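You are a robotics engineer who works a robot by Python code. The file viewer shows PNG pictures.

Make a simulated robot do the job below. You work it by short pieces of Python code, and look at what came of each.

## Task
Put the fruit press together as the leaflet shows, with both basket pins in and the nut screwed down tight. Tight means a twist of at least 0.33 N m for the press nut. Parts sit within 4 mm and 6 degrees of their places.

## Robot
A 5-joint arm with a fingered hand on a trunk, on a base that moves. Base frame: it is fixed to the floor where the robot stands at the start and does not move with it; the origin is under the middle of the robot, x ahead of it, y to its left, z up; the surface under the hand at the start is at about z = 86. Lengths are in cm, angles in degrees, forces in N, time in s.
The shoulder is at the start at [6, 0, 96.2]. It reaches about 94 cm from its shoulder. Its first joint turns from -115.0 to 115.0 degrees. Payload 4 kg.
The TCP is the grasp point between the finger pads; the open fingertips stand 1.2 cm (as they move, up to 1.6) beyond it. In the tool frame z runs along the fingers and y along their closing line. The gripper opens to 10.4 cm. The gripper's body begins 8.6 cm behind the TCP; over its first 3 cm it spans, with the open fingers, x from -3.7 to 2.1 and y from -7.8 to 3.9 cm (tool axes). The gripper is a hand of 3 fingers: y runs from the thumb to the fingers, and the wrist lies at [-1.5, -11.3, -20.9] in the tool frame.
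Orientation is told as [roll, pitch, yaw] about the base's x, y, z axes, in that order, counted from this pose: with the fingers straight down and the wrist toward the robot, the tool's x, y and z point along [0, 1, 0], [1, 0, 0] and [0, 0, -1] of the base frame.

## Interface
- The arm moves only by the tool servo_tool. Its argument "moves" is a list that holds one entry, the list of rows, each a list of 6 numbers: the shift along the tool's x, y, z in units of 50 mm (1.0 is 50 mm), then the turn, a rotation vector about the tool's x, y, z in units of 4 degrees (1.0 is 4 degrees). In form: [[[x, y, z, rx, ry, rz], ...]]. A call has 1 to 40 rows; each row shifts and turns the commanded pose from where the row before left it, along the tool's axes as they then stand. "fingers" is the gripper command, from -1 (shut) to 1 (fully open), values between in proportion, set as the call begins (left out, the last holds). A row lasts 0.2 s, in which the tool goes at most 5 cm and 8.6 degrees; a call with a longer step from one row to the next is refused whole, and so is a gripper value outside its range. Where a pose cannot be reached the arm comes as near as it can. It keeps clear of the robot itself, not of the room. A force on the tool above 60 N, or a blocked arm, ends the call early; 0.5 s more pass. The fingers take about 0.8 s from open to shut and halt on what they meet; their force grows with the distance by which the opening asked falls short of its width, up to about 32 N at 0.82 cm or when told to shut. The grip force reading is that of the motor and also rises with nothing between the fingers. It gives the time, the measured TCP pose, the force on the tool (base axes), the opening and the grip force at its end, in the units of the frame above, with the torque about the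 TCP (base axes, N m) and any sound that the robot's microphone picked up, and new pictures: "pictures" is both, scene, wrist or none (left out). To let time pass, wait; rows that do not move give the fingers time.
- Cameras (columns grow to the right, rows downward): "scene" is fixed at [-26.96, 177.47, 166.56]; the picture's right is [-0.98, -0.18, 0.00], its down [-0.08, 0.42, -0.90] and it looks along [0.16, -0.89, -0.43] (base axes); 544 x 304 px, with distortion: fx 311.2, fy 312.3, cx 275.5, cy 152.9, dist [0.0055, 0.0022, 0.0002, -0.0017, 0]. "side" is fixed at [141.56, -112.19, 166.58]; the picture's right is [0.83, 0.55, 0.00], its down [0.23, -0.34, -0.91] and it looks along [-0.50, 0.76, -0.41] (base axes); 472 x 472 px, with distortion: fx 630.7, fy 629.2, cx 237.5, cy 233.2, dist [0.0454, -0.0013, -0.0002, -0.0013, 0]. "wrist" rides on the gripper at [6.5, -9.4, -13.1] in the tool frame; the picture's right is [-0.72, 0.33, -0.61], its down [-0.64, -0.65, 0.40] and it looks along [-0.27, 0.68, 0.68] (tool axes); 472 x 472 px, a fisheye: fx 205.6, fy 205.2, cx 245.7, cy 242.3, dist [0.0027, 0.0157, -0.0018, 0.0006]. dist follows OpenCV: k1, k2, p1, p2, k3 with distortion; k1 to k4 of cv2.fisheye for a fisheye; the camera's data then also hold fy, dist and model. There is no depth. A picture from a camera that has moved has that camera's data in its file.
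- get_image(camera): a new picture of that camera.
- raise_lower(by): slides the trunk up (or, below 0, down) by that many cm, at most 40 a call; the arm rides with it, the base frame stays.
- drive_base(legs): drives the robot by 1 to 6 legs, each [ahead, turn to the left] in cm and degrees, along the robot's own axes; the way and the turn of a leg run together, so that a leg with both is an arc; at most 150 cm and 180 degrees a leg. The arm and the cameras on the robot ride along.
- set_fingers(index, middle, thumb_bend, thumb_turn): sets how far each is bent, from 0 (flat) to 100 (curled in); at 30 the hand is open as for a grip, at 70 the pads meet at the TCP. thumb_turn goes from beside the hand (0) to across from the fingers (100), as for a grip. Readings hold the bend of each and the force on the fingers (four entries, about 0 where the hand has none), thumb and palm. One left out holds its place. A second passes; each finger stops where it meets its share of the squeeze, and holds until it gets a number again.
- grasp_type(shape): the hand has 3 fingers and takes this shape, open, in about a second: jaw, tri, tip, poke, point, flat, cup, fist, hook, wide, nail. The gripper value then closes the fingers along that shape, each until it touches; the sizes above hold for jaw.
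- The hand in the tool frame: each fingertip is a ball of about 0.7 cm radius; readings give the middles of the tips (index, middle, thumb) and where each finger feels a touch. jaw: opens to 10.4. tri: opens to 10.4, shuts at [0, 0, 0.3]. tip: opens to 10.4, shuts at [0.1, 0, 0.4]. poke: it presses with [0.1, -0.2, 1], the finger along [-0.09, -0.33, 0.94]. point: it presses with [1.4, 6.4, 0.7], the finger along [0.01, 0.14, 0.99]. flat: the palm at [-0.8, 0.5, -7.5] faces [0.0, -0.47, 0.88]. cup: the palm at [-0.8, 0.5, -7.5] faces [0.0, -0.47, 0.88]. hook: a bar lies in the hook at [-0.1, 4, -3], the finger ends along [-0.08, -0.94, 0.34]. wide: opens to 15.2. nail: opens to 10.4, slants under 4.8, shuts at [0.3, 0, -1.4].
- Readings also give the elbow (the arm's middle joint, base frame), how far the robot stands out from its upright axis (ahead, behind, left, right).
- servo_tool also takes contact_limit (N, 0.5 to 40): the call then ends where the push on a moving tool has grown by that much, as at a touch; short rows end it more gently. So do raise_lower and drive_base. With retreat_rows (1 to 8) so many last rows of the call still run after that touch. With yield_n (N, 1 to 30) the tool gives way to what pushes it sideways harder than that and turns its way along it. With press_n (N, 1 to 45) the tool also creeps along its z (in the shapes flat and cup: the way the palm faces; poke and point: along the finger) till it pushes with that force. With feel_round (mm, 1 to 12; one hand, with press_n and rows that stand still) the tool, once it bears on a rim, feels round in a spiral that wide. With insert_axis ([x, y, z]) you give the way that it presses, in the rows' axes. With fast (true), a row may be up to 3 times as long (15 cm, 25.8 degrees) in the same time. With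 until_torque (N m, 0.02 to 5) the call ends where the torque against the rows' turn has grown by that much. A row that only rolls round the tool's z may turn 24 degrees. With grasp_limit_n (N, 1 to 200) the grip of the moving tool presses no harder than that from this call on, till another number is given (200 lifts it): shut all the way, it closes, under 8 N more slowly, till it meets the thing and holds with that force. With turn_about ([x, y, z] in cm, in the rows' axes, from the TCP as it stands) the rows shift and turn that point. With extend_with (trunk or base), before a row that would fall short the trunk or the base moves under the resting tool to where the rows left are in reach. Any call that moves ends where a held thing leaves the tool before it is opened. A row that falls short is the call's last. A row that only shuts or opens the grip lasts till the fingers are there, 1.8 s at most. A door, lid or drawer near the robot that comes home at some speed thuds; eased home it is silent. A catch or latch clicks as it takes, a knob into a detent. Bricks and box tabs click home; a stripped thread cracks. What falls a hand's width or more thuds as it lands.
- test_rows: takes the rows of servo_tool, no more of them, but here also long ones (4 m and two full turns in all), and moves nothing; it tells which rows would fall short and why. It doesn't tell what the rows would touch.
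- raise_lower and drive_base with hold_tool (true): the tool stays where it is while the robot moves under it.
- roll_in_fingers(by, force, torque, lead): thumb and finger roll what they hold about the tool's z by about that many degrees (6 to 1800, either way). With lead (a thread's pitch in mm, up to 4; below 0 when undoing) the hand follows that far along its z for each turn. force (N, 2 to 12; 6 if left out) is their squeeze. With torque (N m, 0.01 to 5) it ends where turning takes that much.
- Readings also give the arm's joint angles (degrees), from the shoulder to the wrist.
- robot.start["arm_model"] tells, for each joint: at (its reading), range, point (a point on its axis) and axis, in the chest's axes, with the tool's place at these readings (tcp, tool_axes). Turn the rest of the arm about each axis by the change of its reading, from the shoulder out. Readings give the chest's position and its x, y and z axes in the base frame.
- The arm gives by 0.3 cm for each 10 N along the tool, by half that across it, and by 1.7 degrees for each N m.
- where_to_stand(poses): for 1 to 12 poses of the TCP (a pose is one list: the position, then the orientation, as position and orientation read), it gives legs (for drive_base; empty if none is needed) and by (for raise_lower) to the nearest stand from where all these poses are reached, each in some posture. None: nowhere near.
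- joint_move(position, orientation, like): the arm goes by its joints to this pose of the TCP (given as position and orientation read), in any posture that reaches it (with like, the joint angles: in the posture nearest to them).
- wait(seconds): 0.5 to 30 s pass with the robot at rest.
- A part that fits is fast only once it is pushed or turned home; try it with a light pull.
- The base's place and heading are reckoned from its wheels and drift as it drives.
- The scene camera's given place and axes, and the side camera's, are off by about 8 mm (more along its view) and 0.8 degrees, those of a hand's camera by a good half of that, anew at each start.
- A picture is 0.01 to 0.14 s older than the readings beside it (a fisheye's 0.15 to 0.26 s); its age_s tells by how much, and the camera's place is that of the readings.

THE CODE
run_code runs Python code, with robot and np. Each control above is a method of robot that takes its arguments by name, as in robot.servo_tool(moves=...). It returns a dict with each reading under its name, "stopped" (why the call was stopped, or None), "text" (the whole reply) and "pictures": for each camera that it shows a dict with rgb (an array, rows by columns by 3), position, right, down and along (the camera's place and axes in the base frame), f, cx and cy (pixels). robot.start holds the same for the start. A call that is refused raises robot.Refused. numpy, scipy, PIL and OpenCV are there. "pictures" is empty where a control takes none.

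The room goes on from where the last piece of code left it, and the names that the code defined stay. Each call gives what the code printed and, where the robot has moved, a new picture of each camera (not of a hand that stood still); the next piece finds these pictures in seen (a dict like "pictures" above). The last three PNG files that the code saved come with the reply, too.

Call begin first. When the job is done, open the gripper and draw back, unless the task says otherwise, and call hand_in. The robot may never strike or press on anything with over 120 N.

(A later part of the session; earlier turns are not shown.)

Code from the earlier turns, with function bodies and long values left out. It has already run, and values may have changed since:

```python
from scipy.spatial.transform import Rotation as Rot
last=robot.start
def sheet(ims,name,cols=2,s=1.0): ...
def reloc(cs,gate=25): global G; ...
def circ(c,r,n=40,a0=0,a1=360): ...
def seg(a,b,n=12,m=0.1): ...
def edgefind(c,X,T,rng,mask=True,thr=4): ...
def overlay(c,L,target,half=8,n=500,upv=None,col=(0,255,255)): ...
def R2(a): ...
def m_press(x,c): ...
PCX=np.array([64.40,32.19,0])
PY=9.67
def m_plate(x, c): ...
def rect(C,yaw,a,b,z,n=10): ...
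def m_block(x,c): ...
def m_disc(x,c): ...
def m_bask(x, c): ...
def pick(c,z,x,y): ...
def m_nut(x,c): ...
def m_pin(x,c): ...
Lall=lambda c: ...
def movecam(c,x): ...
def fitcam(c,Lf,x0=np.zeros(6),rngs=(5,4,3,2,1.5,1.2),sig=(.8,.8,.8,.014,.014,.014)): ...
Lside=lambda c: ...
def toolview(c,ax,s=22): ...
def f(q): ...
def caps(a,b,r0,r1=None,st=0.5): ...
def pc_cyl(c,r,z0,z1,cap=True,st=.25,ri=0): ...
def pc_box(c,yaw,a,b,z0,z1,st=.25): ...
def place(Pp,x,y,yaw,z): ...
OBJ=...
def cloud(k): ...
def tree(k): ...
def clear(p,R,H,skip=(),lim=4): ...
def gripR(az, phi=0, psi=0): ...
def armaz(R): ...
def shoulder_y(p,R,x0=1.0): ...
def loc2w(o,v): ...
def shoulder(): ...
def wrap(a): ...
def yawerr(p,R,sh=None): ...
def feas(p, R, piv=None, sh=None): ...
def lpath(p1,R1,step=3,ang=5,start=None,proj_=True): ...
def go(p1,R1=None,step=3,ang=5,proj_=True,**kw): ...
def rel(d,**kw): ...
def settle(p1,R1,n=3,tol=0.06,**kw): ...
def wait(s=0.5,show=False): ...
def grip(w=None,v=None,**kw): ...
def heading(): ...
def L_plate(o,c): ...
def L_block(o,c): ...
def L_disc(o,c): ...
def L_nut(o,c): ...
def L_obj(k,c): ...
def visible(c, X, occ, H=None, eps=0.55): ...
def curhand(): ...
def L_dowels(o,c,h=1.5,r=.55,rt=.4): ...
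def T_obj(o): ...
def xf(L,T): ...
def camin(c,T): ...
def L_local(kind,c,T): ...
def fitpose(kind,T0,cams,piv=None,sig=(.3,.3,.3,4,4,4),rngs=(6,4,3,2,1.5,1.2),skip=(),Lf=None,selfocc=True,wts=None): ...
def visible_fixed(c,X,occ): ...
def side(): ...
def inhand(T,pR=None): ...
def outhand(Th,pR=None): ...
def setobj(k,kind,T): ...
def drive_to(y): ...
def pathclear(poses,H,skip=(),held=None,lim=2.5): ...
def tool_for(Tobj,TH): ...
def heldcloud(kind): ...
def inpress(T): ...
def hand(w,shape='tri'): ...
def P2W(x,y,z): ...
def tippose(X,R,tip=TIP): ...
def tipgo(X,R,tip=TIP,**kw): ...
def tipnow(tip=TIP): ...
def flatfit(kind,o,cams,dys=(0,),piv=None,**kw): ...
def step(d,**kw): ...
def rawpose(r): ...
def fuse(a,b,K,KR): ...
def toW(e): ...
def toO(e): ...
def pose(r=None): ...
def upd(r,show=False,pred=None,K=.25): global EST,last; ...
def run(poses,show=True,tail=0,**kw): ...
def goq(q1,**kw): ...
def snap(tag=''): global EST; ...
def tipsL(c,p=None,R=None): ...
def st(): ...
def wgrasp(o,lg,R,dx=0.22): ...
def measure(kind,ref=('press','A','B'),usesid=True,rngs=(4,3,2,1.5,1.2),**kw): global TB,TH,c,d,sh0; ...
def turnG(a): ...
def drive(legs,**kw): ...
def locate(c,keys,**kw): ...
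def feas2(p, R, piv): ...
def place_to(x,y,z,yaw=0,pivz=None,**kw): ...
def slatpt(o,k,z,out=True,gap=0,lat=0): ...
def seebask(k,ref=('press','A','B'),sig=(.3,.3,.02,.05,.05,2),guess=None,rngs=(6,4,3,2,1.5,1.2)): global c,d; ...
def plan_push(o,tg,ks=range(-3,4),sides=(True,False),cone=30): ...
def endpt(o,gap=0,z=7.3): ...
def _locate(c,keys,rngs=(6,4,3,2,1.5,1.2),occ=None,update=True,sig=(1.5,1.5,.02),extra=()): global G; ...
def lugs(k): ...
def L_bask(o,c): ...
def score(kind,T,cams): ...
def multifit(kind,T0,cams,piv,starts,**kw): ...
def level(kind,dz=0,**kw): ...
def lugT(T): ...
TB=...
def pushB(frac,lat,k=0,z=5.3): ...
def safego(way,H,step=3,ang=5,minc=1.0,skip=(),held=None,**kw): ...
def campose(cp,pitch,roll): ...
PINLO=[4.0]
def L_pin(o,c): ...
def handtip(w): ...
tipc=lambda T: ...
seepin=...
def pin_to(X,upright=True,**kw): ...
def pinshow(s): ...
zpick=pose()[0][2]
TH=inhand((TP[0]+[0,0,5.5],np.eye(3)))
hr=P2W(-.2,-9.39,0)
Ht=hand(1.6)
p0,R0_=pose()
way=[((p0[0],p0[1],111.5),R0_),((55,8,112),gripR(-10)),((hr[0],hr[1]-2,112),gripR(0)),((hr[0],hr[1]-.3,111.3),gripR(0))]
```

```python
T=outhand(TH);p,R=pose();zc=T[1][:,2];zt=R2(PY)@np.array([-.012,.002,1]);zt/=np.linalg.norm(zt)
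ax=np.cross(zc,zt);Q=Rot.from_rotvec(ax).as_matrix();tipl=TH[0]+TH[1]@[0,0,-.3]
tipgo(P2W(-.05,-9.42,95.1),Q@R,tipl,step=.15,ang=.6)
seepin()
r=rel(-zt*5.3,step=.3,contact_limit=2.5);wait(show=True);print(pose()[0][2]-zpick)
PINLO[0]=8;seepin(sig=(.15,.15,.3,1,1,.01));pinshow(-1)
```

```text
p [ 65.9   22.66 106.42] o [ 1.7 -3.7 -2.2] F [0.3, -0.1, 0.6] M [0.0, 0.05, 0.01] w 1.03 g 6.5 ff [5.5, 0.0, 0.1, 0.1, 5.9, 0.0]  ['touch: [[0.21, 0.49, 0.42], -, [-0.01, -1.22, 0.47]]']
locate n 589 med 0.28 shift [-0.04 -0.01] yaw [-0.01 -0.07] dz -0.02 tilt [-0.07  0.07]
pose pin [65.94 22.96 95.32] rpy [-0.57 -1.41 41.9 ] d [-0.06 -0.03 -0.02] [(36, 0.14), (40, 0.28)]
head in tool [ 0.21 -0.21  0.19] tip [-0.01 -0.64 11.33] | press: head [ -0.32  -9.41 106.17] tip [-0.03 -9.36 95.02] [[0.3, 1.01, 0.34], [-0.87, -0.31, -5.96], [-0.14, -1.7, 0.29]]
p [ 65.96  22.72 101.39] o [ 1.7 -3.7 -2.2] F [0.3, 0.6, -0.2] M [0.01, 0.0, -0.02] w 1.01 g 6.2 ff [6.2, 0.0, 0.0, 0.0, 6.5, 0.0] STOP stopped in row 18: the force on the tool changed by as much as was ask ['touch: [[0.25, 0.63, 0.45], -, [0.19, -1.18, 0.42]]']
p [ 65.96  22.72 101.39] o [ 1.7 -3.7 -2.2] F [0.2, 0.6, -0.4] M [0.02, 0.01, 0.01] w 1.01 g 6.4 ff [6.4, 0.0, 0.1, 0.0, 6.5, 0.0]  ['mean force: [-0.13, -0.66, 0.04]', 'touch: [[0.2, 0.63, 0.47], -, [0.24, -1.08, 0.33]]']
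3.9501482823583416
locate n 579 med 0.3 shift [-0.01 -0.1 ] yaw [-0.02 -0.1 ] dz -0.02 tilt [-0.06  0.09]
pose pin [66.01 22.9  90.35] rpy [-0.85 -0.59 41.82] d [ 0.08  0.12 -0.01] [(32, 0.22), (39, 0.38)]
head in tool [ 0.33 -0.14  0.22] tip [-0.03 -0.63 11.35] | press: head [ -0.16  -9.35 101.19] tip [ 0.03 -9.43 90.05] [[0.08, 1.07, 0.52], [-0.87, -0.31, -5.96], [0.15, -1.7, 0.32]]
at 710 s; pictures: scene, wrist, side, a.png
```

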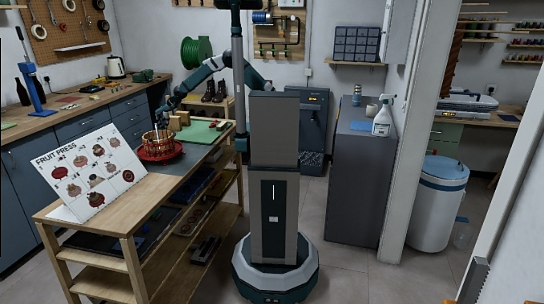

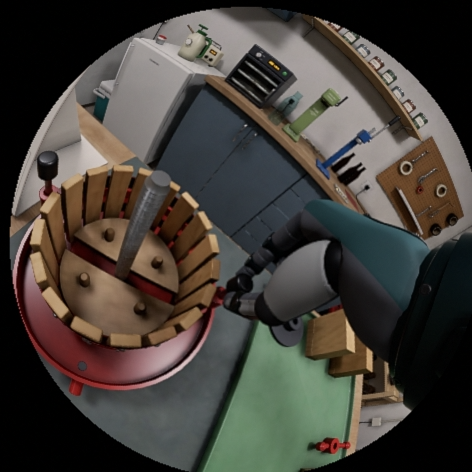

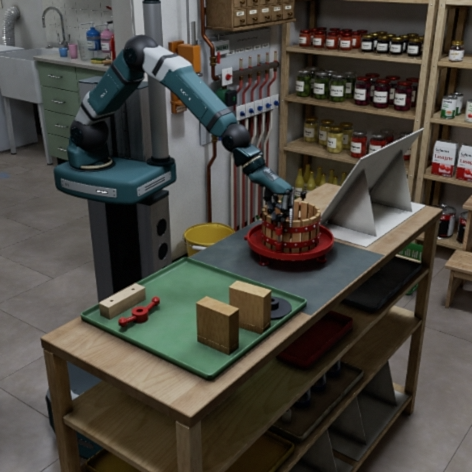

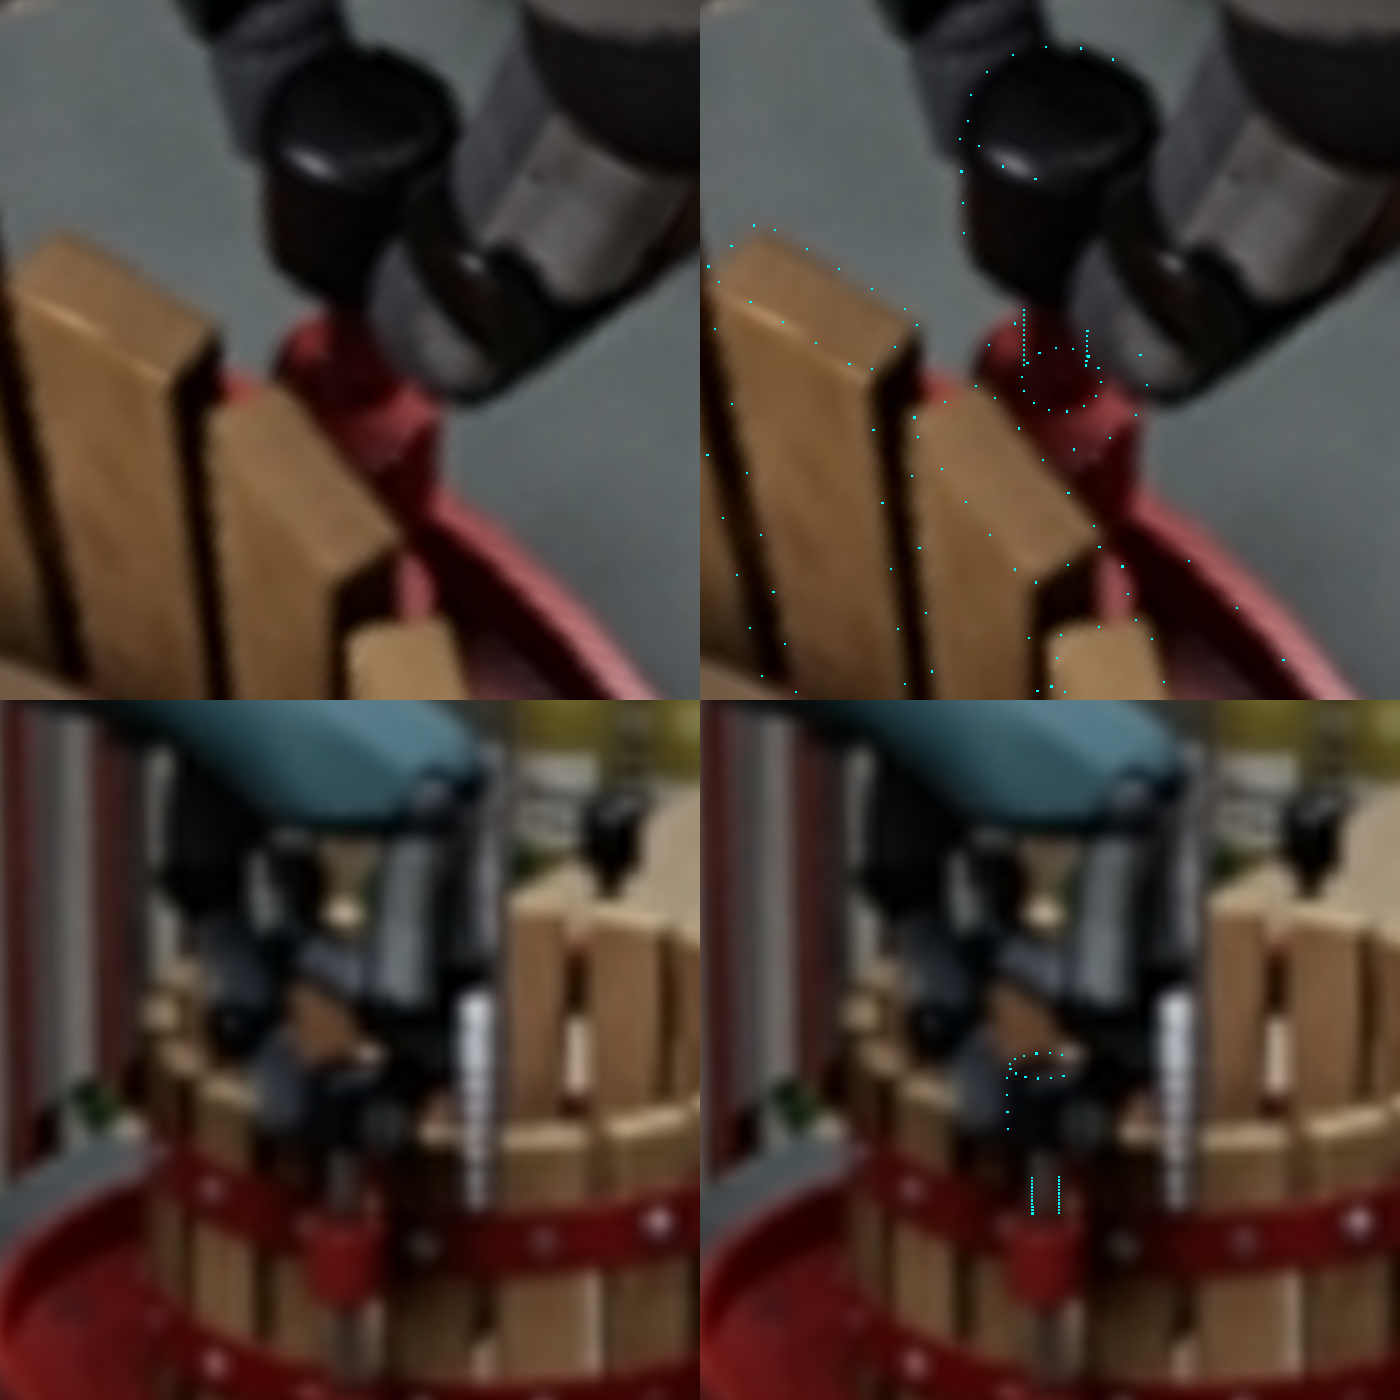

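```python
grip(3.4)
OBJ['P2']=('pin',*P2W(-.05,-9.4,0)[:2],0,90.25)
rel([0,0,3.5],step=1,show=False)
grip(0.3,grasp_limit_n=6)
p,R=pose();ti=np.array(last['fingertips'][2]);print(ti)
hd=P2W(-.15,-9.38,102.05)
tipgo(hd+[0,0,1.6],R,ti,step=.5);z0=pose()[0][2]
rel([0,0,-1.6],step=.15,contact_limit=6);wait(show=True);print('thumb bottom z',(pose()[0]+pose()[1]@np.array(last['fingertips'][2]))[2]-.75)
rel([0,0,4],step=1,show=False)
wait();c=snap();locate(c,['press','B1','B2'],rngs=(3,2,1.5,1.2));d=side();PINLO[0]=8.2
for k in('P1','P2'):
    T=fitpose('pin',T_obj(OBJ[k]),[c,d],piv=loc2w(OBJ[k],(0,0,11)),sig=(.2,.2,.3,1,1,.01),rngs=(3,2,1.5,1.2),skip=[k],wts=[1,.5],selfocc=False);print(k,'top',R2(-PY)@(T[0]+T[1]@[0,0,11.78]-PCX))
sheet([overlay(c,None,P2W(0,0,96),13,700),overlay(d,L_obj('P1',d)+L_obj('P2',d),P2W(0,0,97),12,700)],'a.png')
```

```text
p [ 65.92  22.61 101.39] o [ 1.7 -3.6 -2.3] F [0.6, -0.3, -0.2] M [0.0, 0.0, 0.01] w 3.38 g 0.0 ff [0.0, 0.1, 0.0, 0.0, 0.0, 0.0]  ['mean force: [0.0, -0.23, 0.06]']
   tips [[-0.03, 2.34, 0.38], [-0.9, -0.37, -4.69], [-0.04, -2.62, 0.34]]
p [ 65.83  22.56 104.82] o [ 1.7 -3.7 -2.2] F [-0.8, 0.3, -0.3] M [0.02, -0.01, -0.02] w 0.34 g 0.0 ff [0.0, 0.1, 0.1, 0.0, 0.2, 0.0]  ['mean force: [-0.1, 0.1, -0.03]']
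   tips [[0.19, 0.51, 0.2], [-0.91, -0.42, -5.22], [0.0, -0.74, 0.27]]
[ 0.   -0.74  0.27]
p [ 66.55  22.86 104.  ] o [ 1.5 -3.7 -1.6] F [-0.6, -0.1, -0.9] M [0.01, 0.01, 0.01] w 0.3 g 0.0 ff [0.0, 0.0, 0.0, 0.0, 0.0, 0.0]  
p [ 66.62  22.93 103.71] o [ 1.4 -3.7 -1.6] F [-0.3, 0.0, 2.4] M [0.0, 0.04, 0.01] w 0.24 g 0.0 ff [0.0, 0.0, 0.1, 0.0, 2.5, 0.1] STOP stopped in row 8: the force on the tool changed by as much as was aske ['touch: [-, -, [0.3, -1.31, 1.21]]']
p [ 66.6   22.9  103.69] o [ 1.4 -3.7 -1.6] F [-0.7, 0.8, 3.2] M [0.01, 0.06, 0.01] w 0.24 g 0.0 ff [0.1, 0.0, 0.0, 0.0, 3.2, 0.0]  ['mean force: [-0.17, -0.13, 2.78]', 'touch: [-, -, [0.27, -1.22, 1.15]]']
thumb bottom z 102.62919620730725
locate n 584 med 0.29 shift [-0.02  0.08] yaw [-0.02 -0.12] dz -0.04 tilt [-0.05  0.01]
pose pin [62.99 41.53 90.46] rpy [0.14 0.24 0.  ] d [0.18 0.04 0.21] [(45, 0.16), (25, 0.47)]
P1 top [  0.22   9.41 102.24]
pose pin [66.   22.97 90.3 ] rpy [ 0.34 -0.   -0.  ] d [ 0.07 -0.01  0.05] [(43, 0.43), (46, 0.36)]
P2 top [  0.01  -9.43 102.08]
at 720 s; pictures: scene, wrist, side, a.png
```

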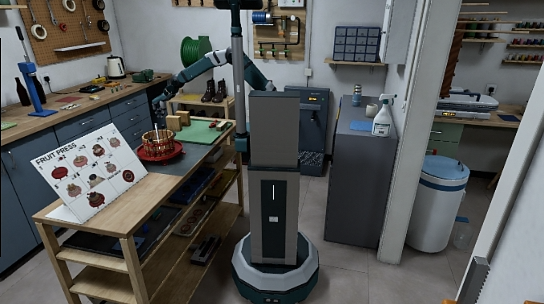

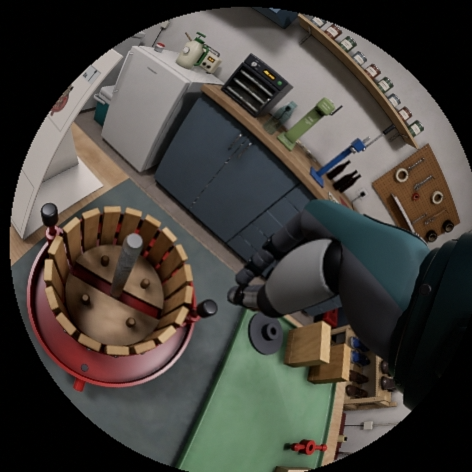

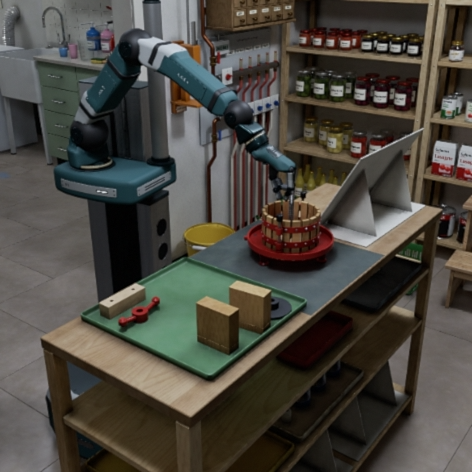

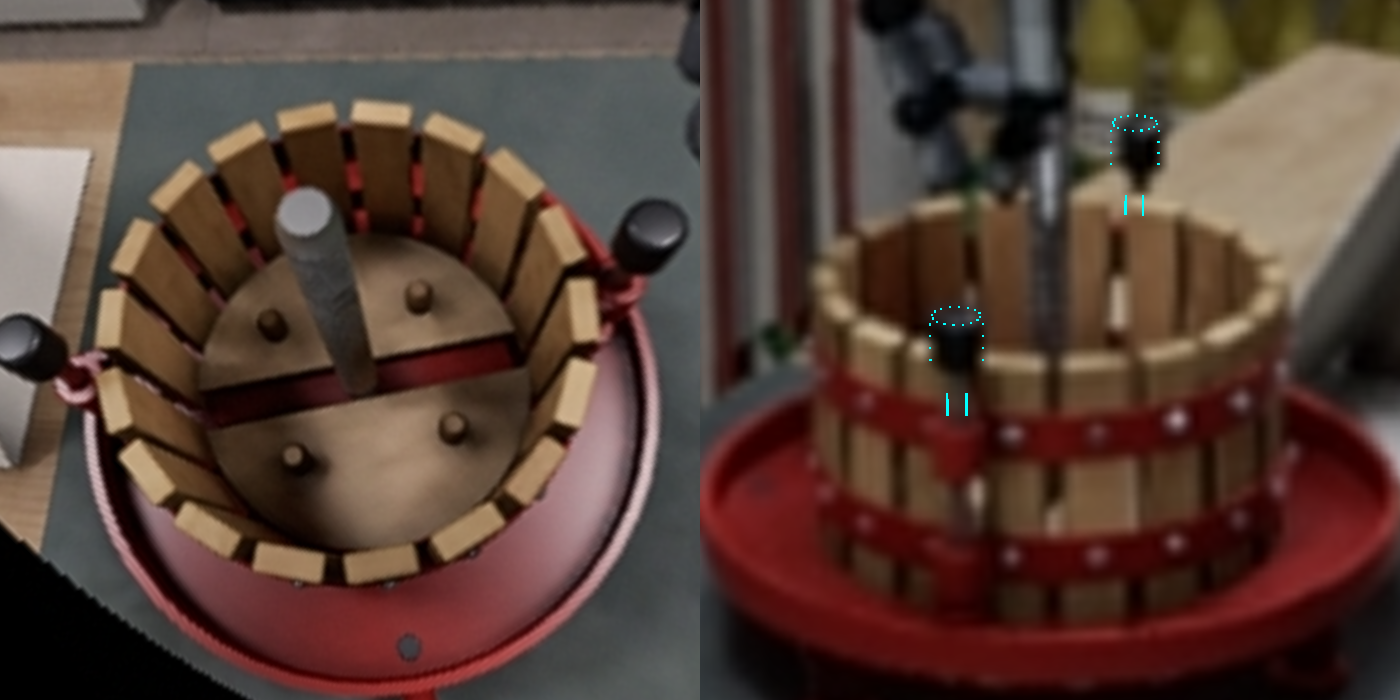

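```python
def seedowels(cams):
    out={}
    for k in('A','B'):
        T=fitpose('plate',T_obj(OBJ[k]),cams,sig=(.2,.2,.03,.02,.02,1.5),rngs=(2,1.5,1.2),skip=[k]);
        out[k]=[(R2(-PY)@(T[0]+T[1]@[2.95,s*3.2,0]-PCX))[:2] for s in(1,-1)];print(k,inpress(T),out[k])
    return out
c1_=c
p0,R0_=pose();rel([0,0,5],step=2,show=False)
(p,R),q,e=campose(P2W(-1.5,1.5,121.5),146,0)
safego([(p,R)],hand(.4))
wait();c=snap();locate(c,['press','B1','B2'],rngs=(3,2,1.5,1.2));print(R2(-PY)@(c['position']-PCX))
seedowels([c1_,c])
DW=[circ(P2W(x,y,93.65),.45,12) for x in(-2.95,2.95) for y in(-3.2,3.2)]+[circ(P2W(x,y,92.15),.55,12) for x in(-2.95,2.95) for y in(-3.2,3.2)]
sheet([overlay(c1_,DW,P2W(0,0,93),6.5,700,upv=R2(PY)@[1,0,0]),overlay(c,DW,P2W(0,0,93),6.5,700,upv=R2(PY)@[1,0,0]),overlay(c1_,None,P2W(0,0,93),6.5,700,upv=R2(PY)@[1,0,0]),overlay(c,None,P2W(0,0,93),6.5,700,upv=R2(PY)@[1,0,0])],'a.png')
```

```text
clear {}
p [ 71.83  27.01 107.93] o [0.  3.  3.4] F [0.4, -0.8, -0.5] M [0.01, -0.01, -0.05] w 0.19 g 0.1 ff [0.0, 0.1, 0.0, 0.0, 0.1, 0.1]  
locate n 670 med 0.3 shift [-0.05 -0.02] yaw [-0.04 -0.24] dz -0.05 tilt [-0.03 -0.08]
[ -1.31   1.44 121.48]
pose plate [64.27 32.23 90.25] rpy [0.   0.   9.47] d [-0.05 -0.09 -0.  ] [(96, 0.21), (94, 0.18)]
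A (array([-0.12,  0.06, 90.25]), array([ 0. ,  0. , -0.2])) [array([2.84, 3.25]), array([ 2.82, -3.15])]
pose plate [64.38 32.06 90.23] rpy [   0.      0.   -169.71] d [-0.05 -0.12 -0.01] [(91, 0.23), (104, 0.16)]
B (array([-0.04, -0.12, 90.23]), array([   0.  ,    0.  , -179.38])) [array([-2.95, -3.36]), array([-3.02,  3.04])]
at 723 s; pictures: scene, wrist, side, a.png
```

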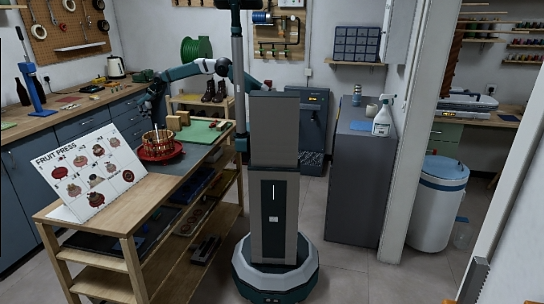

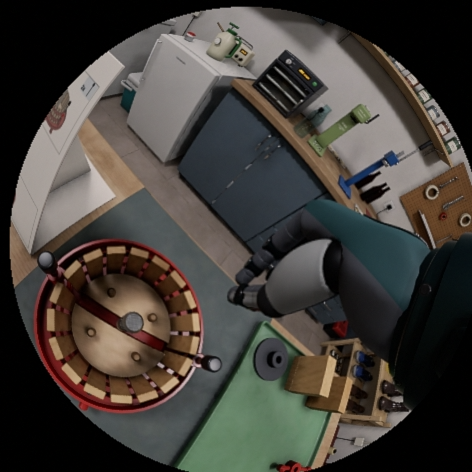

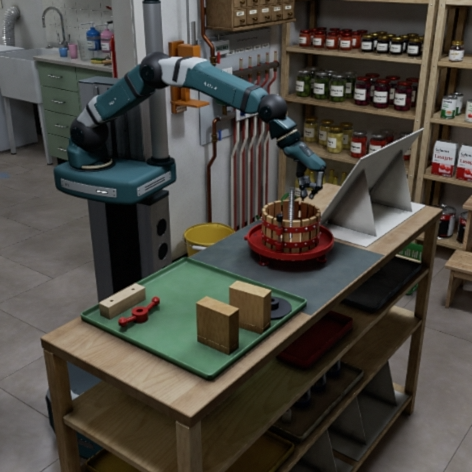

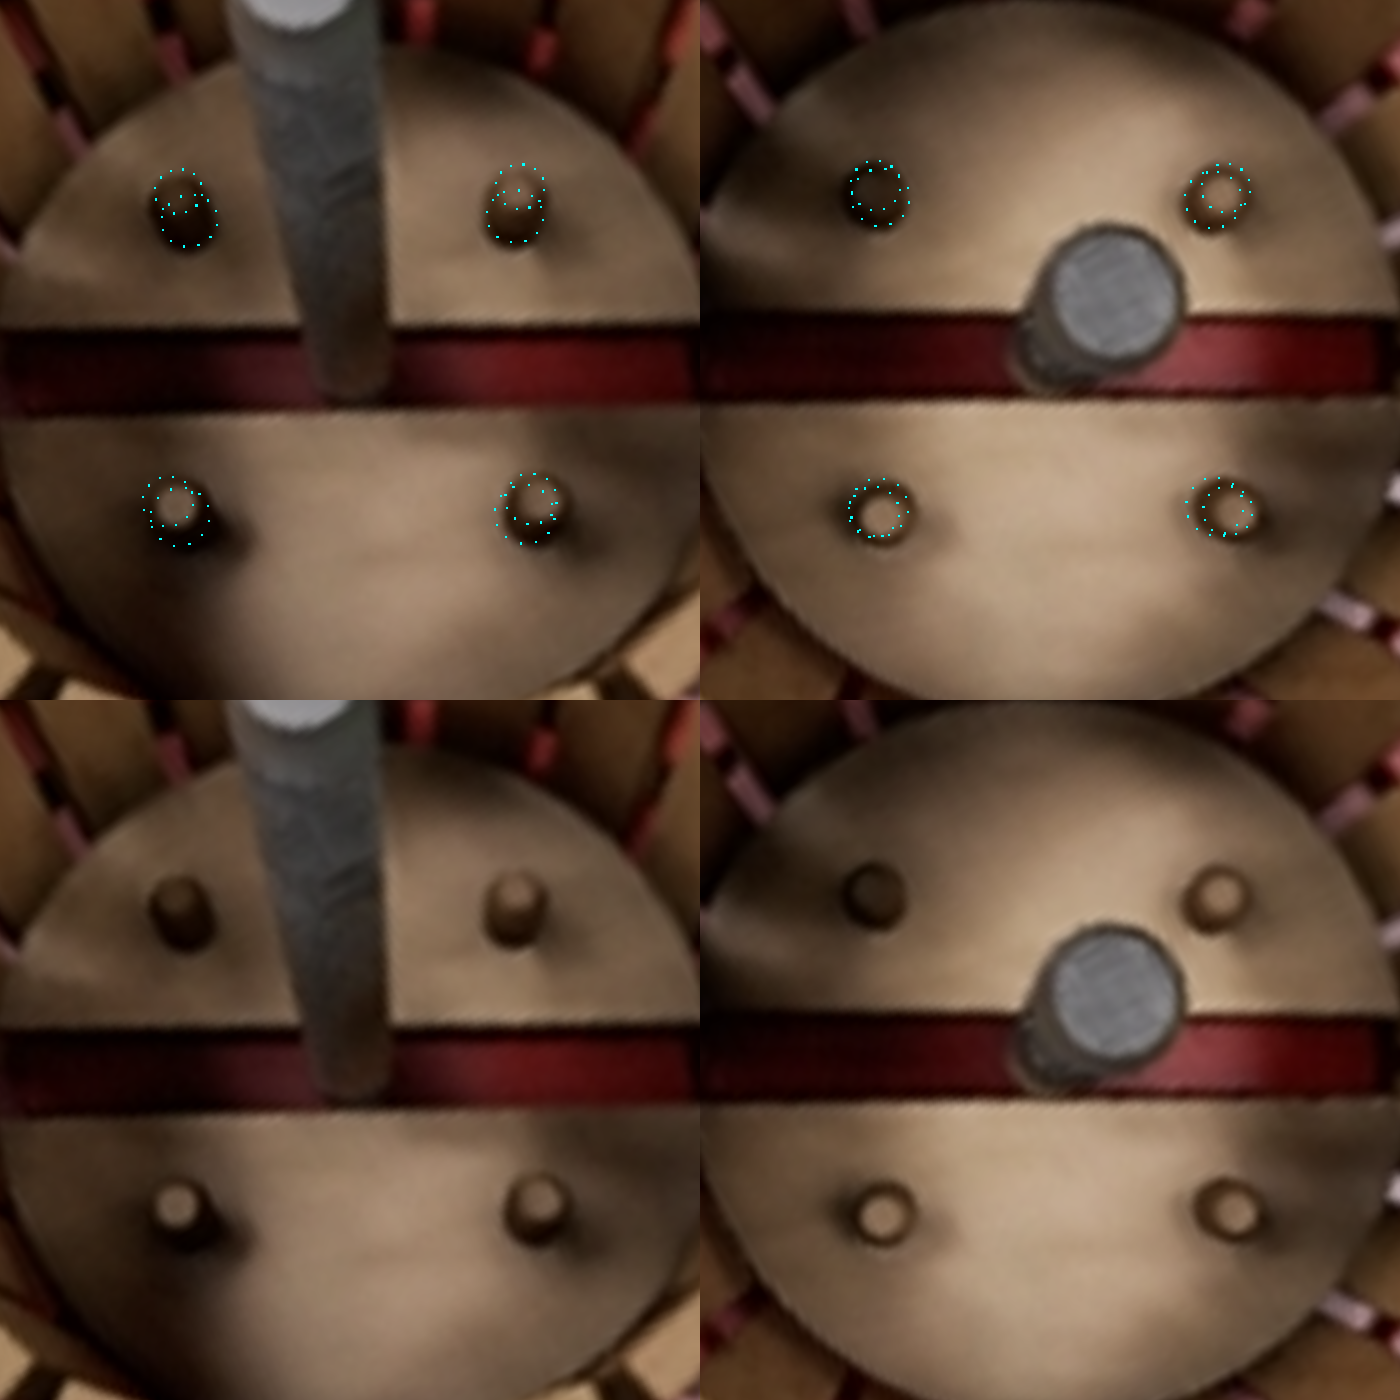

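```python
for k,(x,y,a) in dict(A=(-.12,.06,-.2),B=(-.04,-.12,180.6)).items(): OBJ[k]=('plate',*P2W(x,y,0)[:2],PY+a,90.25)
p0,R0_=pose()
safego([((p0[0],p0[1],113),R0_),((66,12,112),gripR(-8))],hand(.4))
upd(robot.grasp_type(shape='jaw'));print(last['fingertips'],last['grip_width'])
Hw=hand(10.4)
for k in('K1','K2'):
    o=OBJ[k]
    for phi in (0,3,6,9,12):
        R=gripR(o[3],phi,0);p=wgrasp(o,(0,0,10.07-1.1),R,.25)
        out=[k,phi,round(shoulder_y(p,R,2),1),clear(p,R,Hw,skip=[k])]
        for s in(1,-1):
            ot=('block',*P2W(0,s*3.2,0)[:2],PY+1.5,91.85);R=gripR(ot[3],phi,0);p=wgrasp(ot,(0,0,10.07-1.1),R,.25)
            out+=[s,round(shoulder_y(p,R,0),1),{a:b[0] for a,b in clear(p,R,Hw,lim=3).items()}]
        print(*out)
```

```text
clear {}
p [ 66.05  12.02 112.01] o [ 0.   0.  -9.1] F [0.5, 0.0, 0.6] M [-0.03, 0.0, 0.02] w 0.2 g 0.1 ff [0.0, 0.1, 0.1, 0.0, 0.1, 0.1]  
[[0.62, 5.58, 0.44], [-1.1, 5.52, 0.41], [0.13, -5.51, 0.37]] 9.44
K1 0 -11.1 {} 1 21.3 {'press': 2.51, 'B1': 0.38, 'B2': 0.62} -1 14.8 {'press': 2.02, 'B1': 0.44, 'B2': 0.66}
K1 3 -5.6 {} 1 26.2 {'press': 2.74, 'B1': 0.33, 'B2': 0.61} -1 19.8 {'press': 1.82, 'B1': 0.47, 'B2': 0.65}
K1 6 -0.2 {} 1 31.0 {'press': 3.0, 'B1': 0.27, 'B2': 0.6} -1 24.6 {'press': 1.63, 'B1': 0.5, 'B2': 0.64}
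K1 9 5.1 {} 1 35.6 {'B1': 0.21, 'B2': 0.58} -1 29.3 {'press': 1.49, 'B1': 0.53, 'B2': 0.62}
K1 12 10.4 {} 1 40.1 {'B1': 0.15, 'B2': 0.57} -1 33.9 {'press': 1.35, 'B1': 0.56, 'B2': 0.61}
K2 0 -13.6 {} 1 21.3 {'press': 2.51, 'B1': 0.38, 'B2': 0.62} -1 14.8 {'press': 2.02, 'B1': 0.44, 'B2': 0.66}
K2 3 -8.3 {} 1 26.2 {'press': 2.74, 'B1': 0.33, 'B2': 0.61} -1 19.8 {'press': 1.82, 'B1': 0.47, 'B2': 0.65}
K2 6 -2.9 {} 1 31.0 {'press': 3.0, 'B1': 0.27, 'B2': 0.6} -1 24.6 {'press': 1.63, 'B1': 0.5, 'B2': 0.64}
K2 9 2.5 {} 1 35.6 {'B1': 0.21, 'B2': 0.58} -1 29.3 {'press': 1.49, 'B1': 0.53, 'B2': 0.62}
K2 12 7.9 {} 1 40.1 {'B1': 0.15, 'B2': 0.57} -1 33.9 {'press': 1.35, 'B1': 0.56, 'B2': 0.61}
at 727 s; pictures: scene, wrist, side
```

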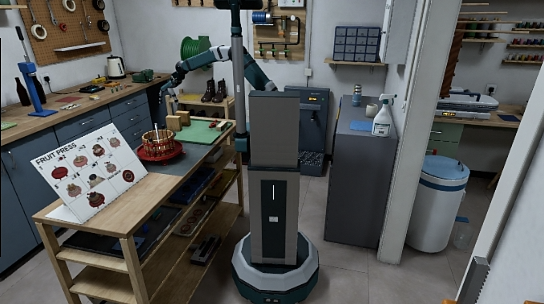

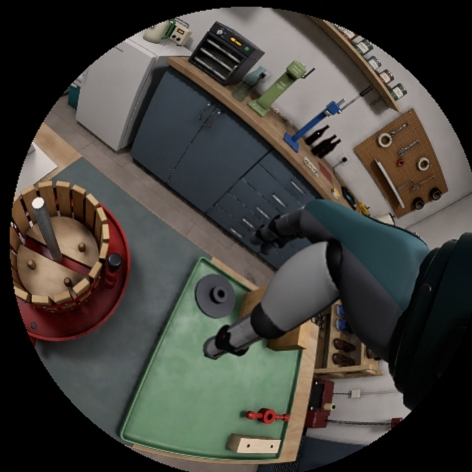

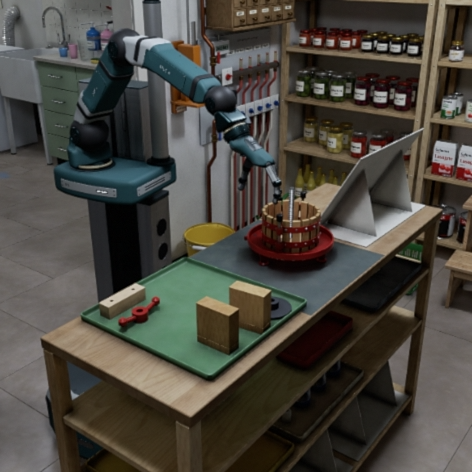

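```python
drive_to(-0.2)
c=snap();reloc(c);locate(c,['press','K1','K2','disc','nut','B1','B2'],rngs=(5,4,3,2,1.5,1.2))
grip(10.4)
def blockgrasp(o,dz=0,depth=1.05):
    sy=shoulder()
    from scipy.optimize import brentq
    f=lambda phi:yawerr(wgrasp(o,(0,0,10.07-depth),gripR(o[3],phi,0),.2),gripR(o[3],phi,0))
    phi=brentq(f,-25,25);R=gripR(o[3],phi,0);return wgrasp(o,(0,0,10.07-depth+dz),R,.2),R,phi
p,R,phi=blockgrasp(OBJ['K1'],4);print(phi)
safego([((p[0],p[1],106),R),(p,R)],Hw)
wait();c=snap();locate(c,['K1','K2','disc','nut'],rngs=(4,3,2,1.5,1.2));sh0=c['shown'];d=side()
T=fitpose('block',T_obj(OBJ['K1']),[c,d],sig=(.3,.3,.05,.05,.05,2),rngs=(3,2,1.5,1.2),skip=['K1'],wts=[1,.5])
X=loc2w(OBJ['K1'],(0,0,6))
sheet([overlay(c,None,X,9,700),overlay(c,c['shown']+tipsL(c),X,9,700),overlay(d,None,X,10,700),overlay(d,d['shown']+tipsL(d),X,10,700)],'a.png')
```

```text
drive None base [  1.24   5.98 115.34] heading -83.94 shoulder [1.87 0.01] []
reloc n 87 inl 67 med 0.49 G [0.18 0.22] 0.53 tcp shift [0.25 0.07 0.  ]
locate n 291 med 0.17 shift [0.01 0.02] yaw [0.08 0.  ] dz -0.01 tilt [0.06 0.01]
p [ 68.4   -9.14 111.88] o [ 0.1  0.  -8.8] F [-0.4, -0.1, -0.2] M [0.03, 0.0, 0.01] w 9.82 g 0.1 ff [0.0, 0.0, 0.1, 0.1, 0.0, 0.0]  ['mean force: [0.15, 0.24, 0.31]']
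   tips [[0.56, 5.96, 0.32], [-1.14, 5.89, 0.31], [0.06, -5.88, 0.17]]
6.098508962496726
clear {}
p [75.28 -6.23 99.68] o [-6.1 -0.   2.6] F [-0.5, 0.0, 0.2] M [0.03, -0.02, 0.01] w 9.82 g 0.1 ff [0.0, 0.0, 0.0, 0.1, 0.0, 0.0]  
locate n 183 med 0.19 shift [-0.03  0.06] yaw [-0.   -0.02] dz -0.03 tilt [0.05 0.07]
pose block [75.3  -6.48 86.31] rpy [-0.   -0.    2.49] d [-0.03  0.02  0.01] [(57, 0.09), (61, 0.19)]
at 732 s; pictures: scene, wrist, side, a.png
```

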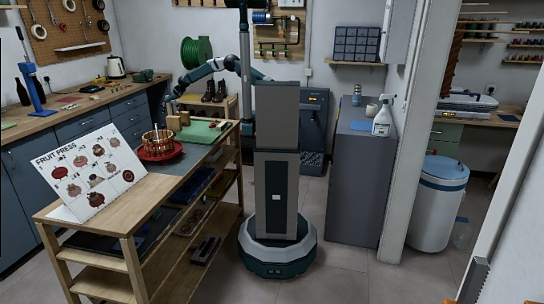

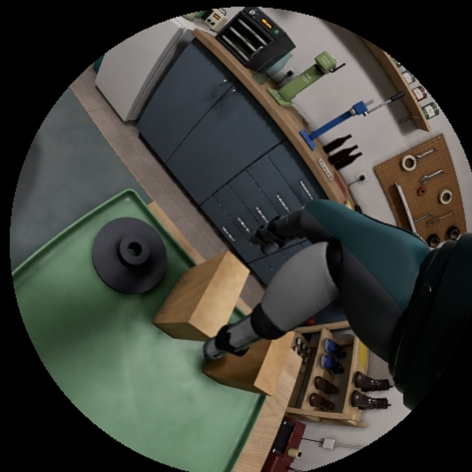

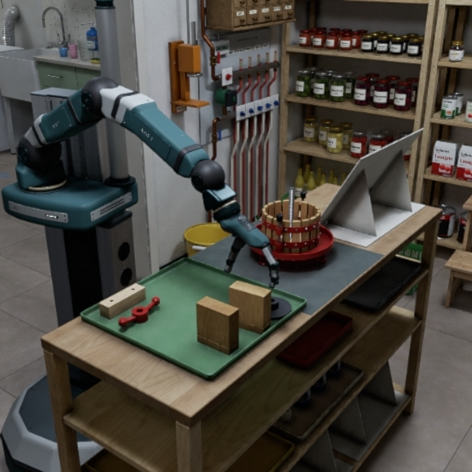

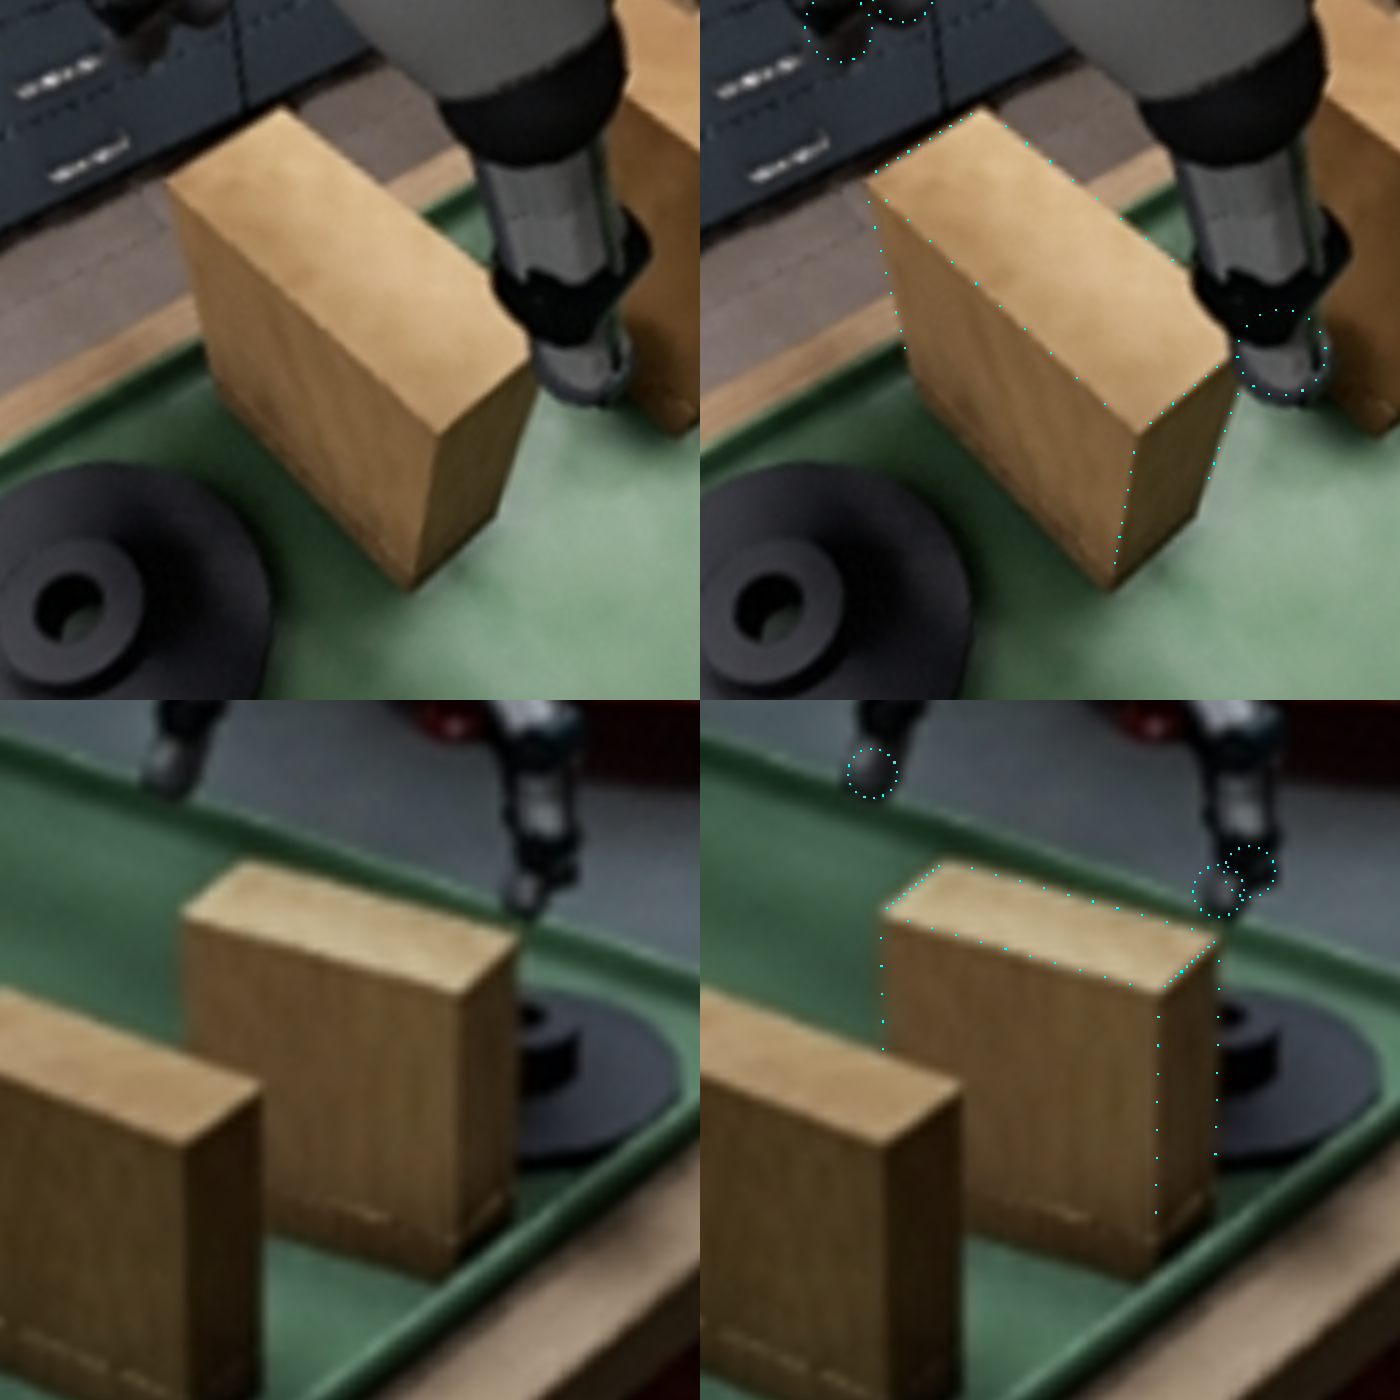

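```python
setobj('K1','block',T);OBJ['K1']=OBJ['K1'][:4]+(86.3,)
p,R,phi=blockgrasp(OBJ['K1'],0,1.1)
go(p,R,step=.7,contact_limit=3)
grip(v=-1,grasp_limit_n=14);wait(1,show=True);zpick=pose()[0][2]
oK1=OBJ.pop('K1');TH=inhand(T_obj(oK1))
rel([0,0,2],step=.5);wait(show=True);print(last['fingertips'])
def L_block(o,c):
    L=m_block([o[1],o[2],o[3],o[4]+10.07,4.48,1.79],c);return L
measure('block',ref=('K2','disc','nut'))
X=TB[0]+[0,0,5]
sheet([overlay(c,c['shown']+tipsL(c),X,9,700),overlay(d,d['shown']+tipsL(d),X,10,700)],'a.png')
```

```text
K1 [75.3  -6.48  2.49 86.31]
p [75.3  -6.23 95.62] o [-6.1 -0.   2.5] F [-0.4, -0.3, -0.5] M [0.0, 0.01, 0.04] w 9.82 g 0.1 ff [0.0, 0.0, 0.0, 0.0, 0.0, 0.0]  
p [75.3  -6.23 95.62] o [-6.1 -0.   2.5] F [0.3, 0.4, 0.1] M [-0.02, 0.03, 0.01] w 8.4 g 14.3 ff [6.0, 1.9, 0.1, 0.0, 8.2, 0.1]  ['mean force: [0.02, -0.08, 0.03]', 'touch: [[0.62, 4.5, 0.16], [-1.03, 4.47, 0.31], [-0.09, -4.44, -0.07]]']
   tips [[0.62, 5.0, 0.43], [-1.1, 5.13, 0.37], [0.05, -5.09, 0.31]]
p [75.3  -6.23 95.62] o [-6.1 -0.   2.5] F [-0.5, -0.3, -0.8] M [-0.01, 0.06, -0.02] w 8.3 g 14.2 ff [9.9, 4.7, 0.0, 0.0, 15.0, 0.1]  ['mean force: [-0.31, -0.19, -0.07]', 'touch: [[0.57, 4.59, 0.0], [-1.1, 4.66, 0.42], [-0.04, -4.46, 0.01]]']
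p [75.37 -6.28 97.65] o [-6.1 -0.1  2.5] F [0.0, 0.3, -2.1] M [0.01, -0.03, 0.01] w 8.3 g 13.2 ff [10.3, 4.5, 0.1, 0.0, 14.9, 0.0]  ['touch: [[0.56, 4.55, 0.21], [-1.1, 4.44, 0.35], [-0.1, -4.46, -0.11]]']
p [75.37 -6.28 97.65] o [-6.1 -0.1  2.5] F [-0.1, 1.1, -1.5] M [0.0, 0.0, -0.03] w 8.31 g 14.0 ff [10.1, 4.7, 0.0, 0.1, 14.8, 0.1]  ['mean force: [0.27, -0.15, -1.9]', 'touch: [[0.63, 4.55, 0.29], [-1.08, 4.5, 0.44], [-0.07, -4.52, -0.16]]']
[[0.59, 4.85, 0.43], [-1.1, 4.96, 0.46], [-0.06, -5.0, 0.33]]
locate n 130 med 0.22 shift [0.03 0.04] yaw [0.01 0.04] dz -0.12 tilt [-0.03  0.06]
pose block [75.56 -6.55 88.17] rpy [-0.7  -0.29  3.36] d [ 0.08  0.08 -0.07] [(39, 0.1), (46, 0.16)]
  in press [  4.49 -40.07  88.17] [-0.7  -0.29 -6.31]
at 738 s; pictures: scene, wrist, side, a.png
```

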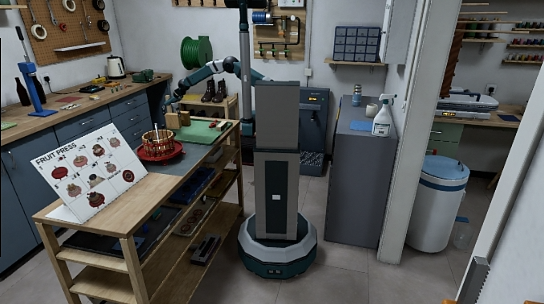

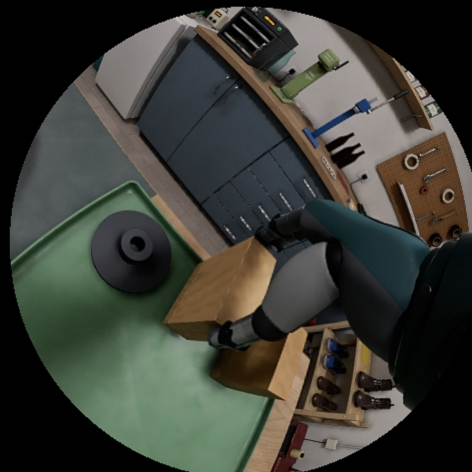

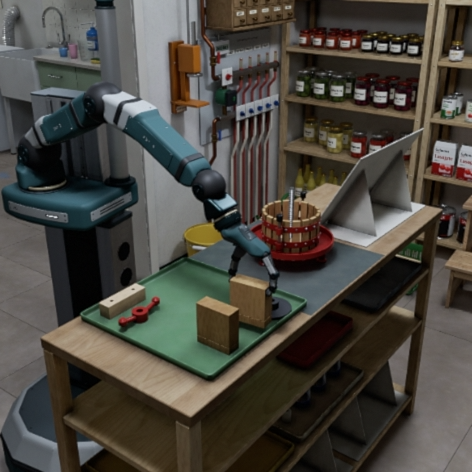

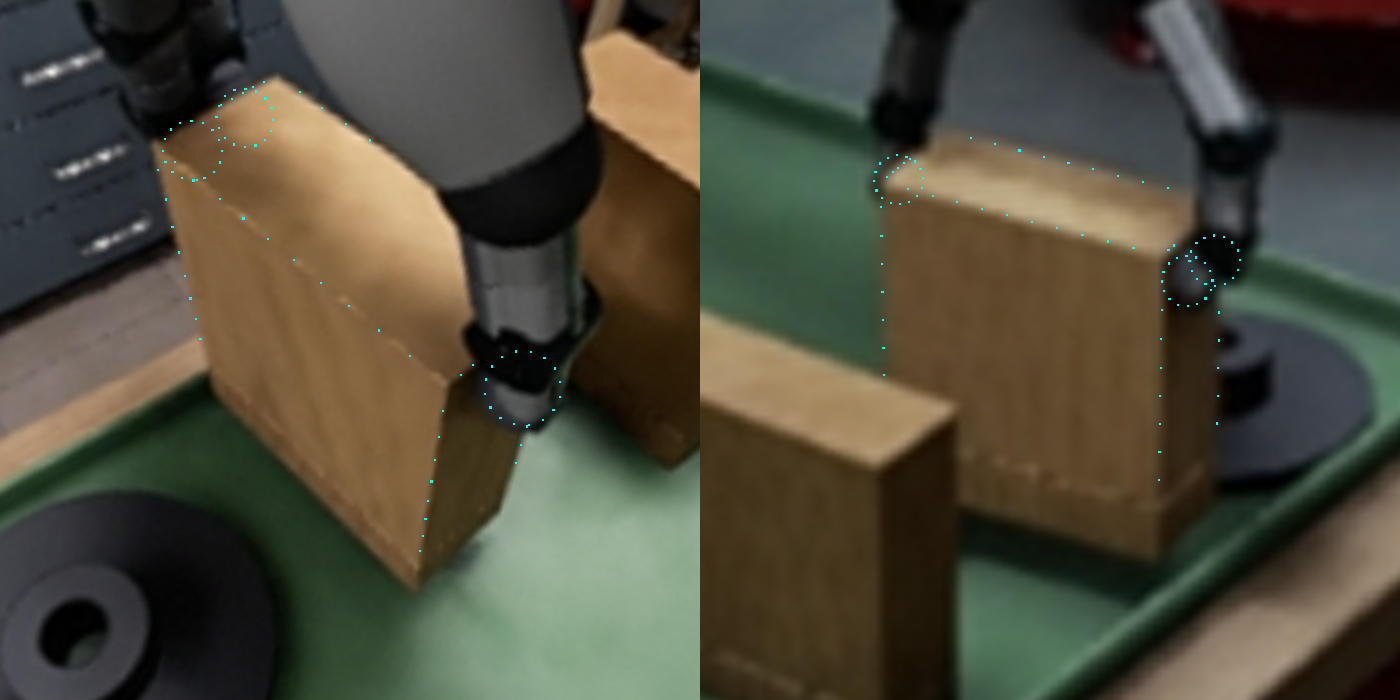

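```python
def L_block(o,c):
    L=m_block([o[1],o[2],o[3],o[4]+10.07,4.48,1.79],c);Lb,Pp=rect((o[1],o[2]),o[3],4.48,1.79,o[4]+.3)
    C=np.array([o[1],o[2],0]);cl=R2(-o[3])@(np.array(c['position'])-C)
    for s in(1,-1):
        if s*cl[1]>2.5: L.append(seg(C+R2(o[3])@[-4.3,s*1.79,o[4]+.3],C+R2(o[3])@[4.3,s*1.79,o[4]+.3],10))
        if s*cl[0]>5.2: L.append(seg(C+R2(o[3])@[s*4.48,-1.6,o[4]+.3],C+R2(o[3])@[s*4.48,1.6,o[4]+.3],5))
    return L
p,R=pose();Hk=hand(8.8)
safego([((p[0],p[1],104),R),((72,-6,112.5),R)],Hk,step=2,held=('block',TH))
measure('block',ref=('K2','disc','nut','press'))
Tt=T_obj(('_',*P2W(-.07,-3.25,0)[:2],PY+1.5,91.85));pT,RT=tool_for(Tt,TH);sy=shoulder_y(pT,RT,-.6);print(sy)
drive_to(sy);st()
c=snap();reloc(c);locate(c,['press','B1','B2','disc'],rngs=(5,4,3,2,1.5,1.2),extra=[heldcloud('block')])
measure('block',ref=('press','B1','B2','disc'))
X=TB[0]+[0,0,5]
sheet([overlay(c,sh0+c['shown'],X+[-2,6,-5],16,700),overlay(d,d['shown'],X,12,700)],'a.png')
```

```text
clear {'h_tray': (2.36, (75.4, -6.3, 99.2))}
p [ 71.88  -5.8  112.76] o [-6.1 -0.   2.5] F [0.0, -0.5, -2.3] M [-0.03, -0.04, 0.0] w 8.35 g 13.9 ff [10.3, 4.7, 0.0, 0.0, 14.8, 0.0]  ['touch: [[0.66, 4.57, 0.16], [-1.12, 4.43, 0.49], [-0.12, -4.47, -0.01]]']
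locate n 212 med 0.2 shift [-0.05 -0.1 ] yaw [0.01 0.04] dz -0.07 tilt [ 0.02 -0.01]
pose block [ 72.03  -6.02 103.29] rpy [ 0.35 -0.18  3.03] d [-0.03 -0.01  0.03] [(54, 0.13), (62, 0.25)]
  in press [  1.1  -38.95 103.29] [ 0.35 -0.18 -6.64]
25.615816163426295
drive None base [ -1.55  30.93 115.38] heading -83.59 shoulder [-0.88 24.97] ['touch: [[0.61, 4.51, 0.24], [-1.1, 4.54, 0.42], [0.02, -4.53, 0.03]]']
p [ 69.18  19.37 112.73] o [-6.1 -0.   2.7] F [-0.2, -0.3, -2.2] M [-0.02, -0.01, -0.03] w 8.35 g 13.6 ff [10.2, 4.7, 0.0, 0.0, 14.8, 0.0]  ['mean force: [0.02, 0.27, -2.02]', 'touch: [[0.65, 4.58, 0.25], [-1.07, 4.55, 0.42], [0.0, -4.56, 0.0]]']
reloc n 69 inl 51 med 0.56 G [0.2  0.13] 0.55 tcp shift [ 0.09 -0.09  0.  ]
locate n 567 med 0.29 shift [-0.05  0.05] yaw [-0.02 -0.  ] dz -0.04 tilt [-0.05 -0.04]
locate n 569 med 0.28 shift [0.04 0.  ] yaw [-0.   -0.01] dz -0.0 tilt [-0.03 -0.04]
pose block [ 69.26  19.19 103.29] rpy [ 0.35 -0.11  3.16] d [ 0.03 -0.01 -0.03] [(54, 0.11), (57, 0.32)]
  in press [  2.61 -13.63 103.29] [ 0.35 -0.11 -6.51]
at 744 s; pictures: scene, wrist, side, a.png
```

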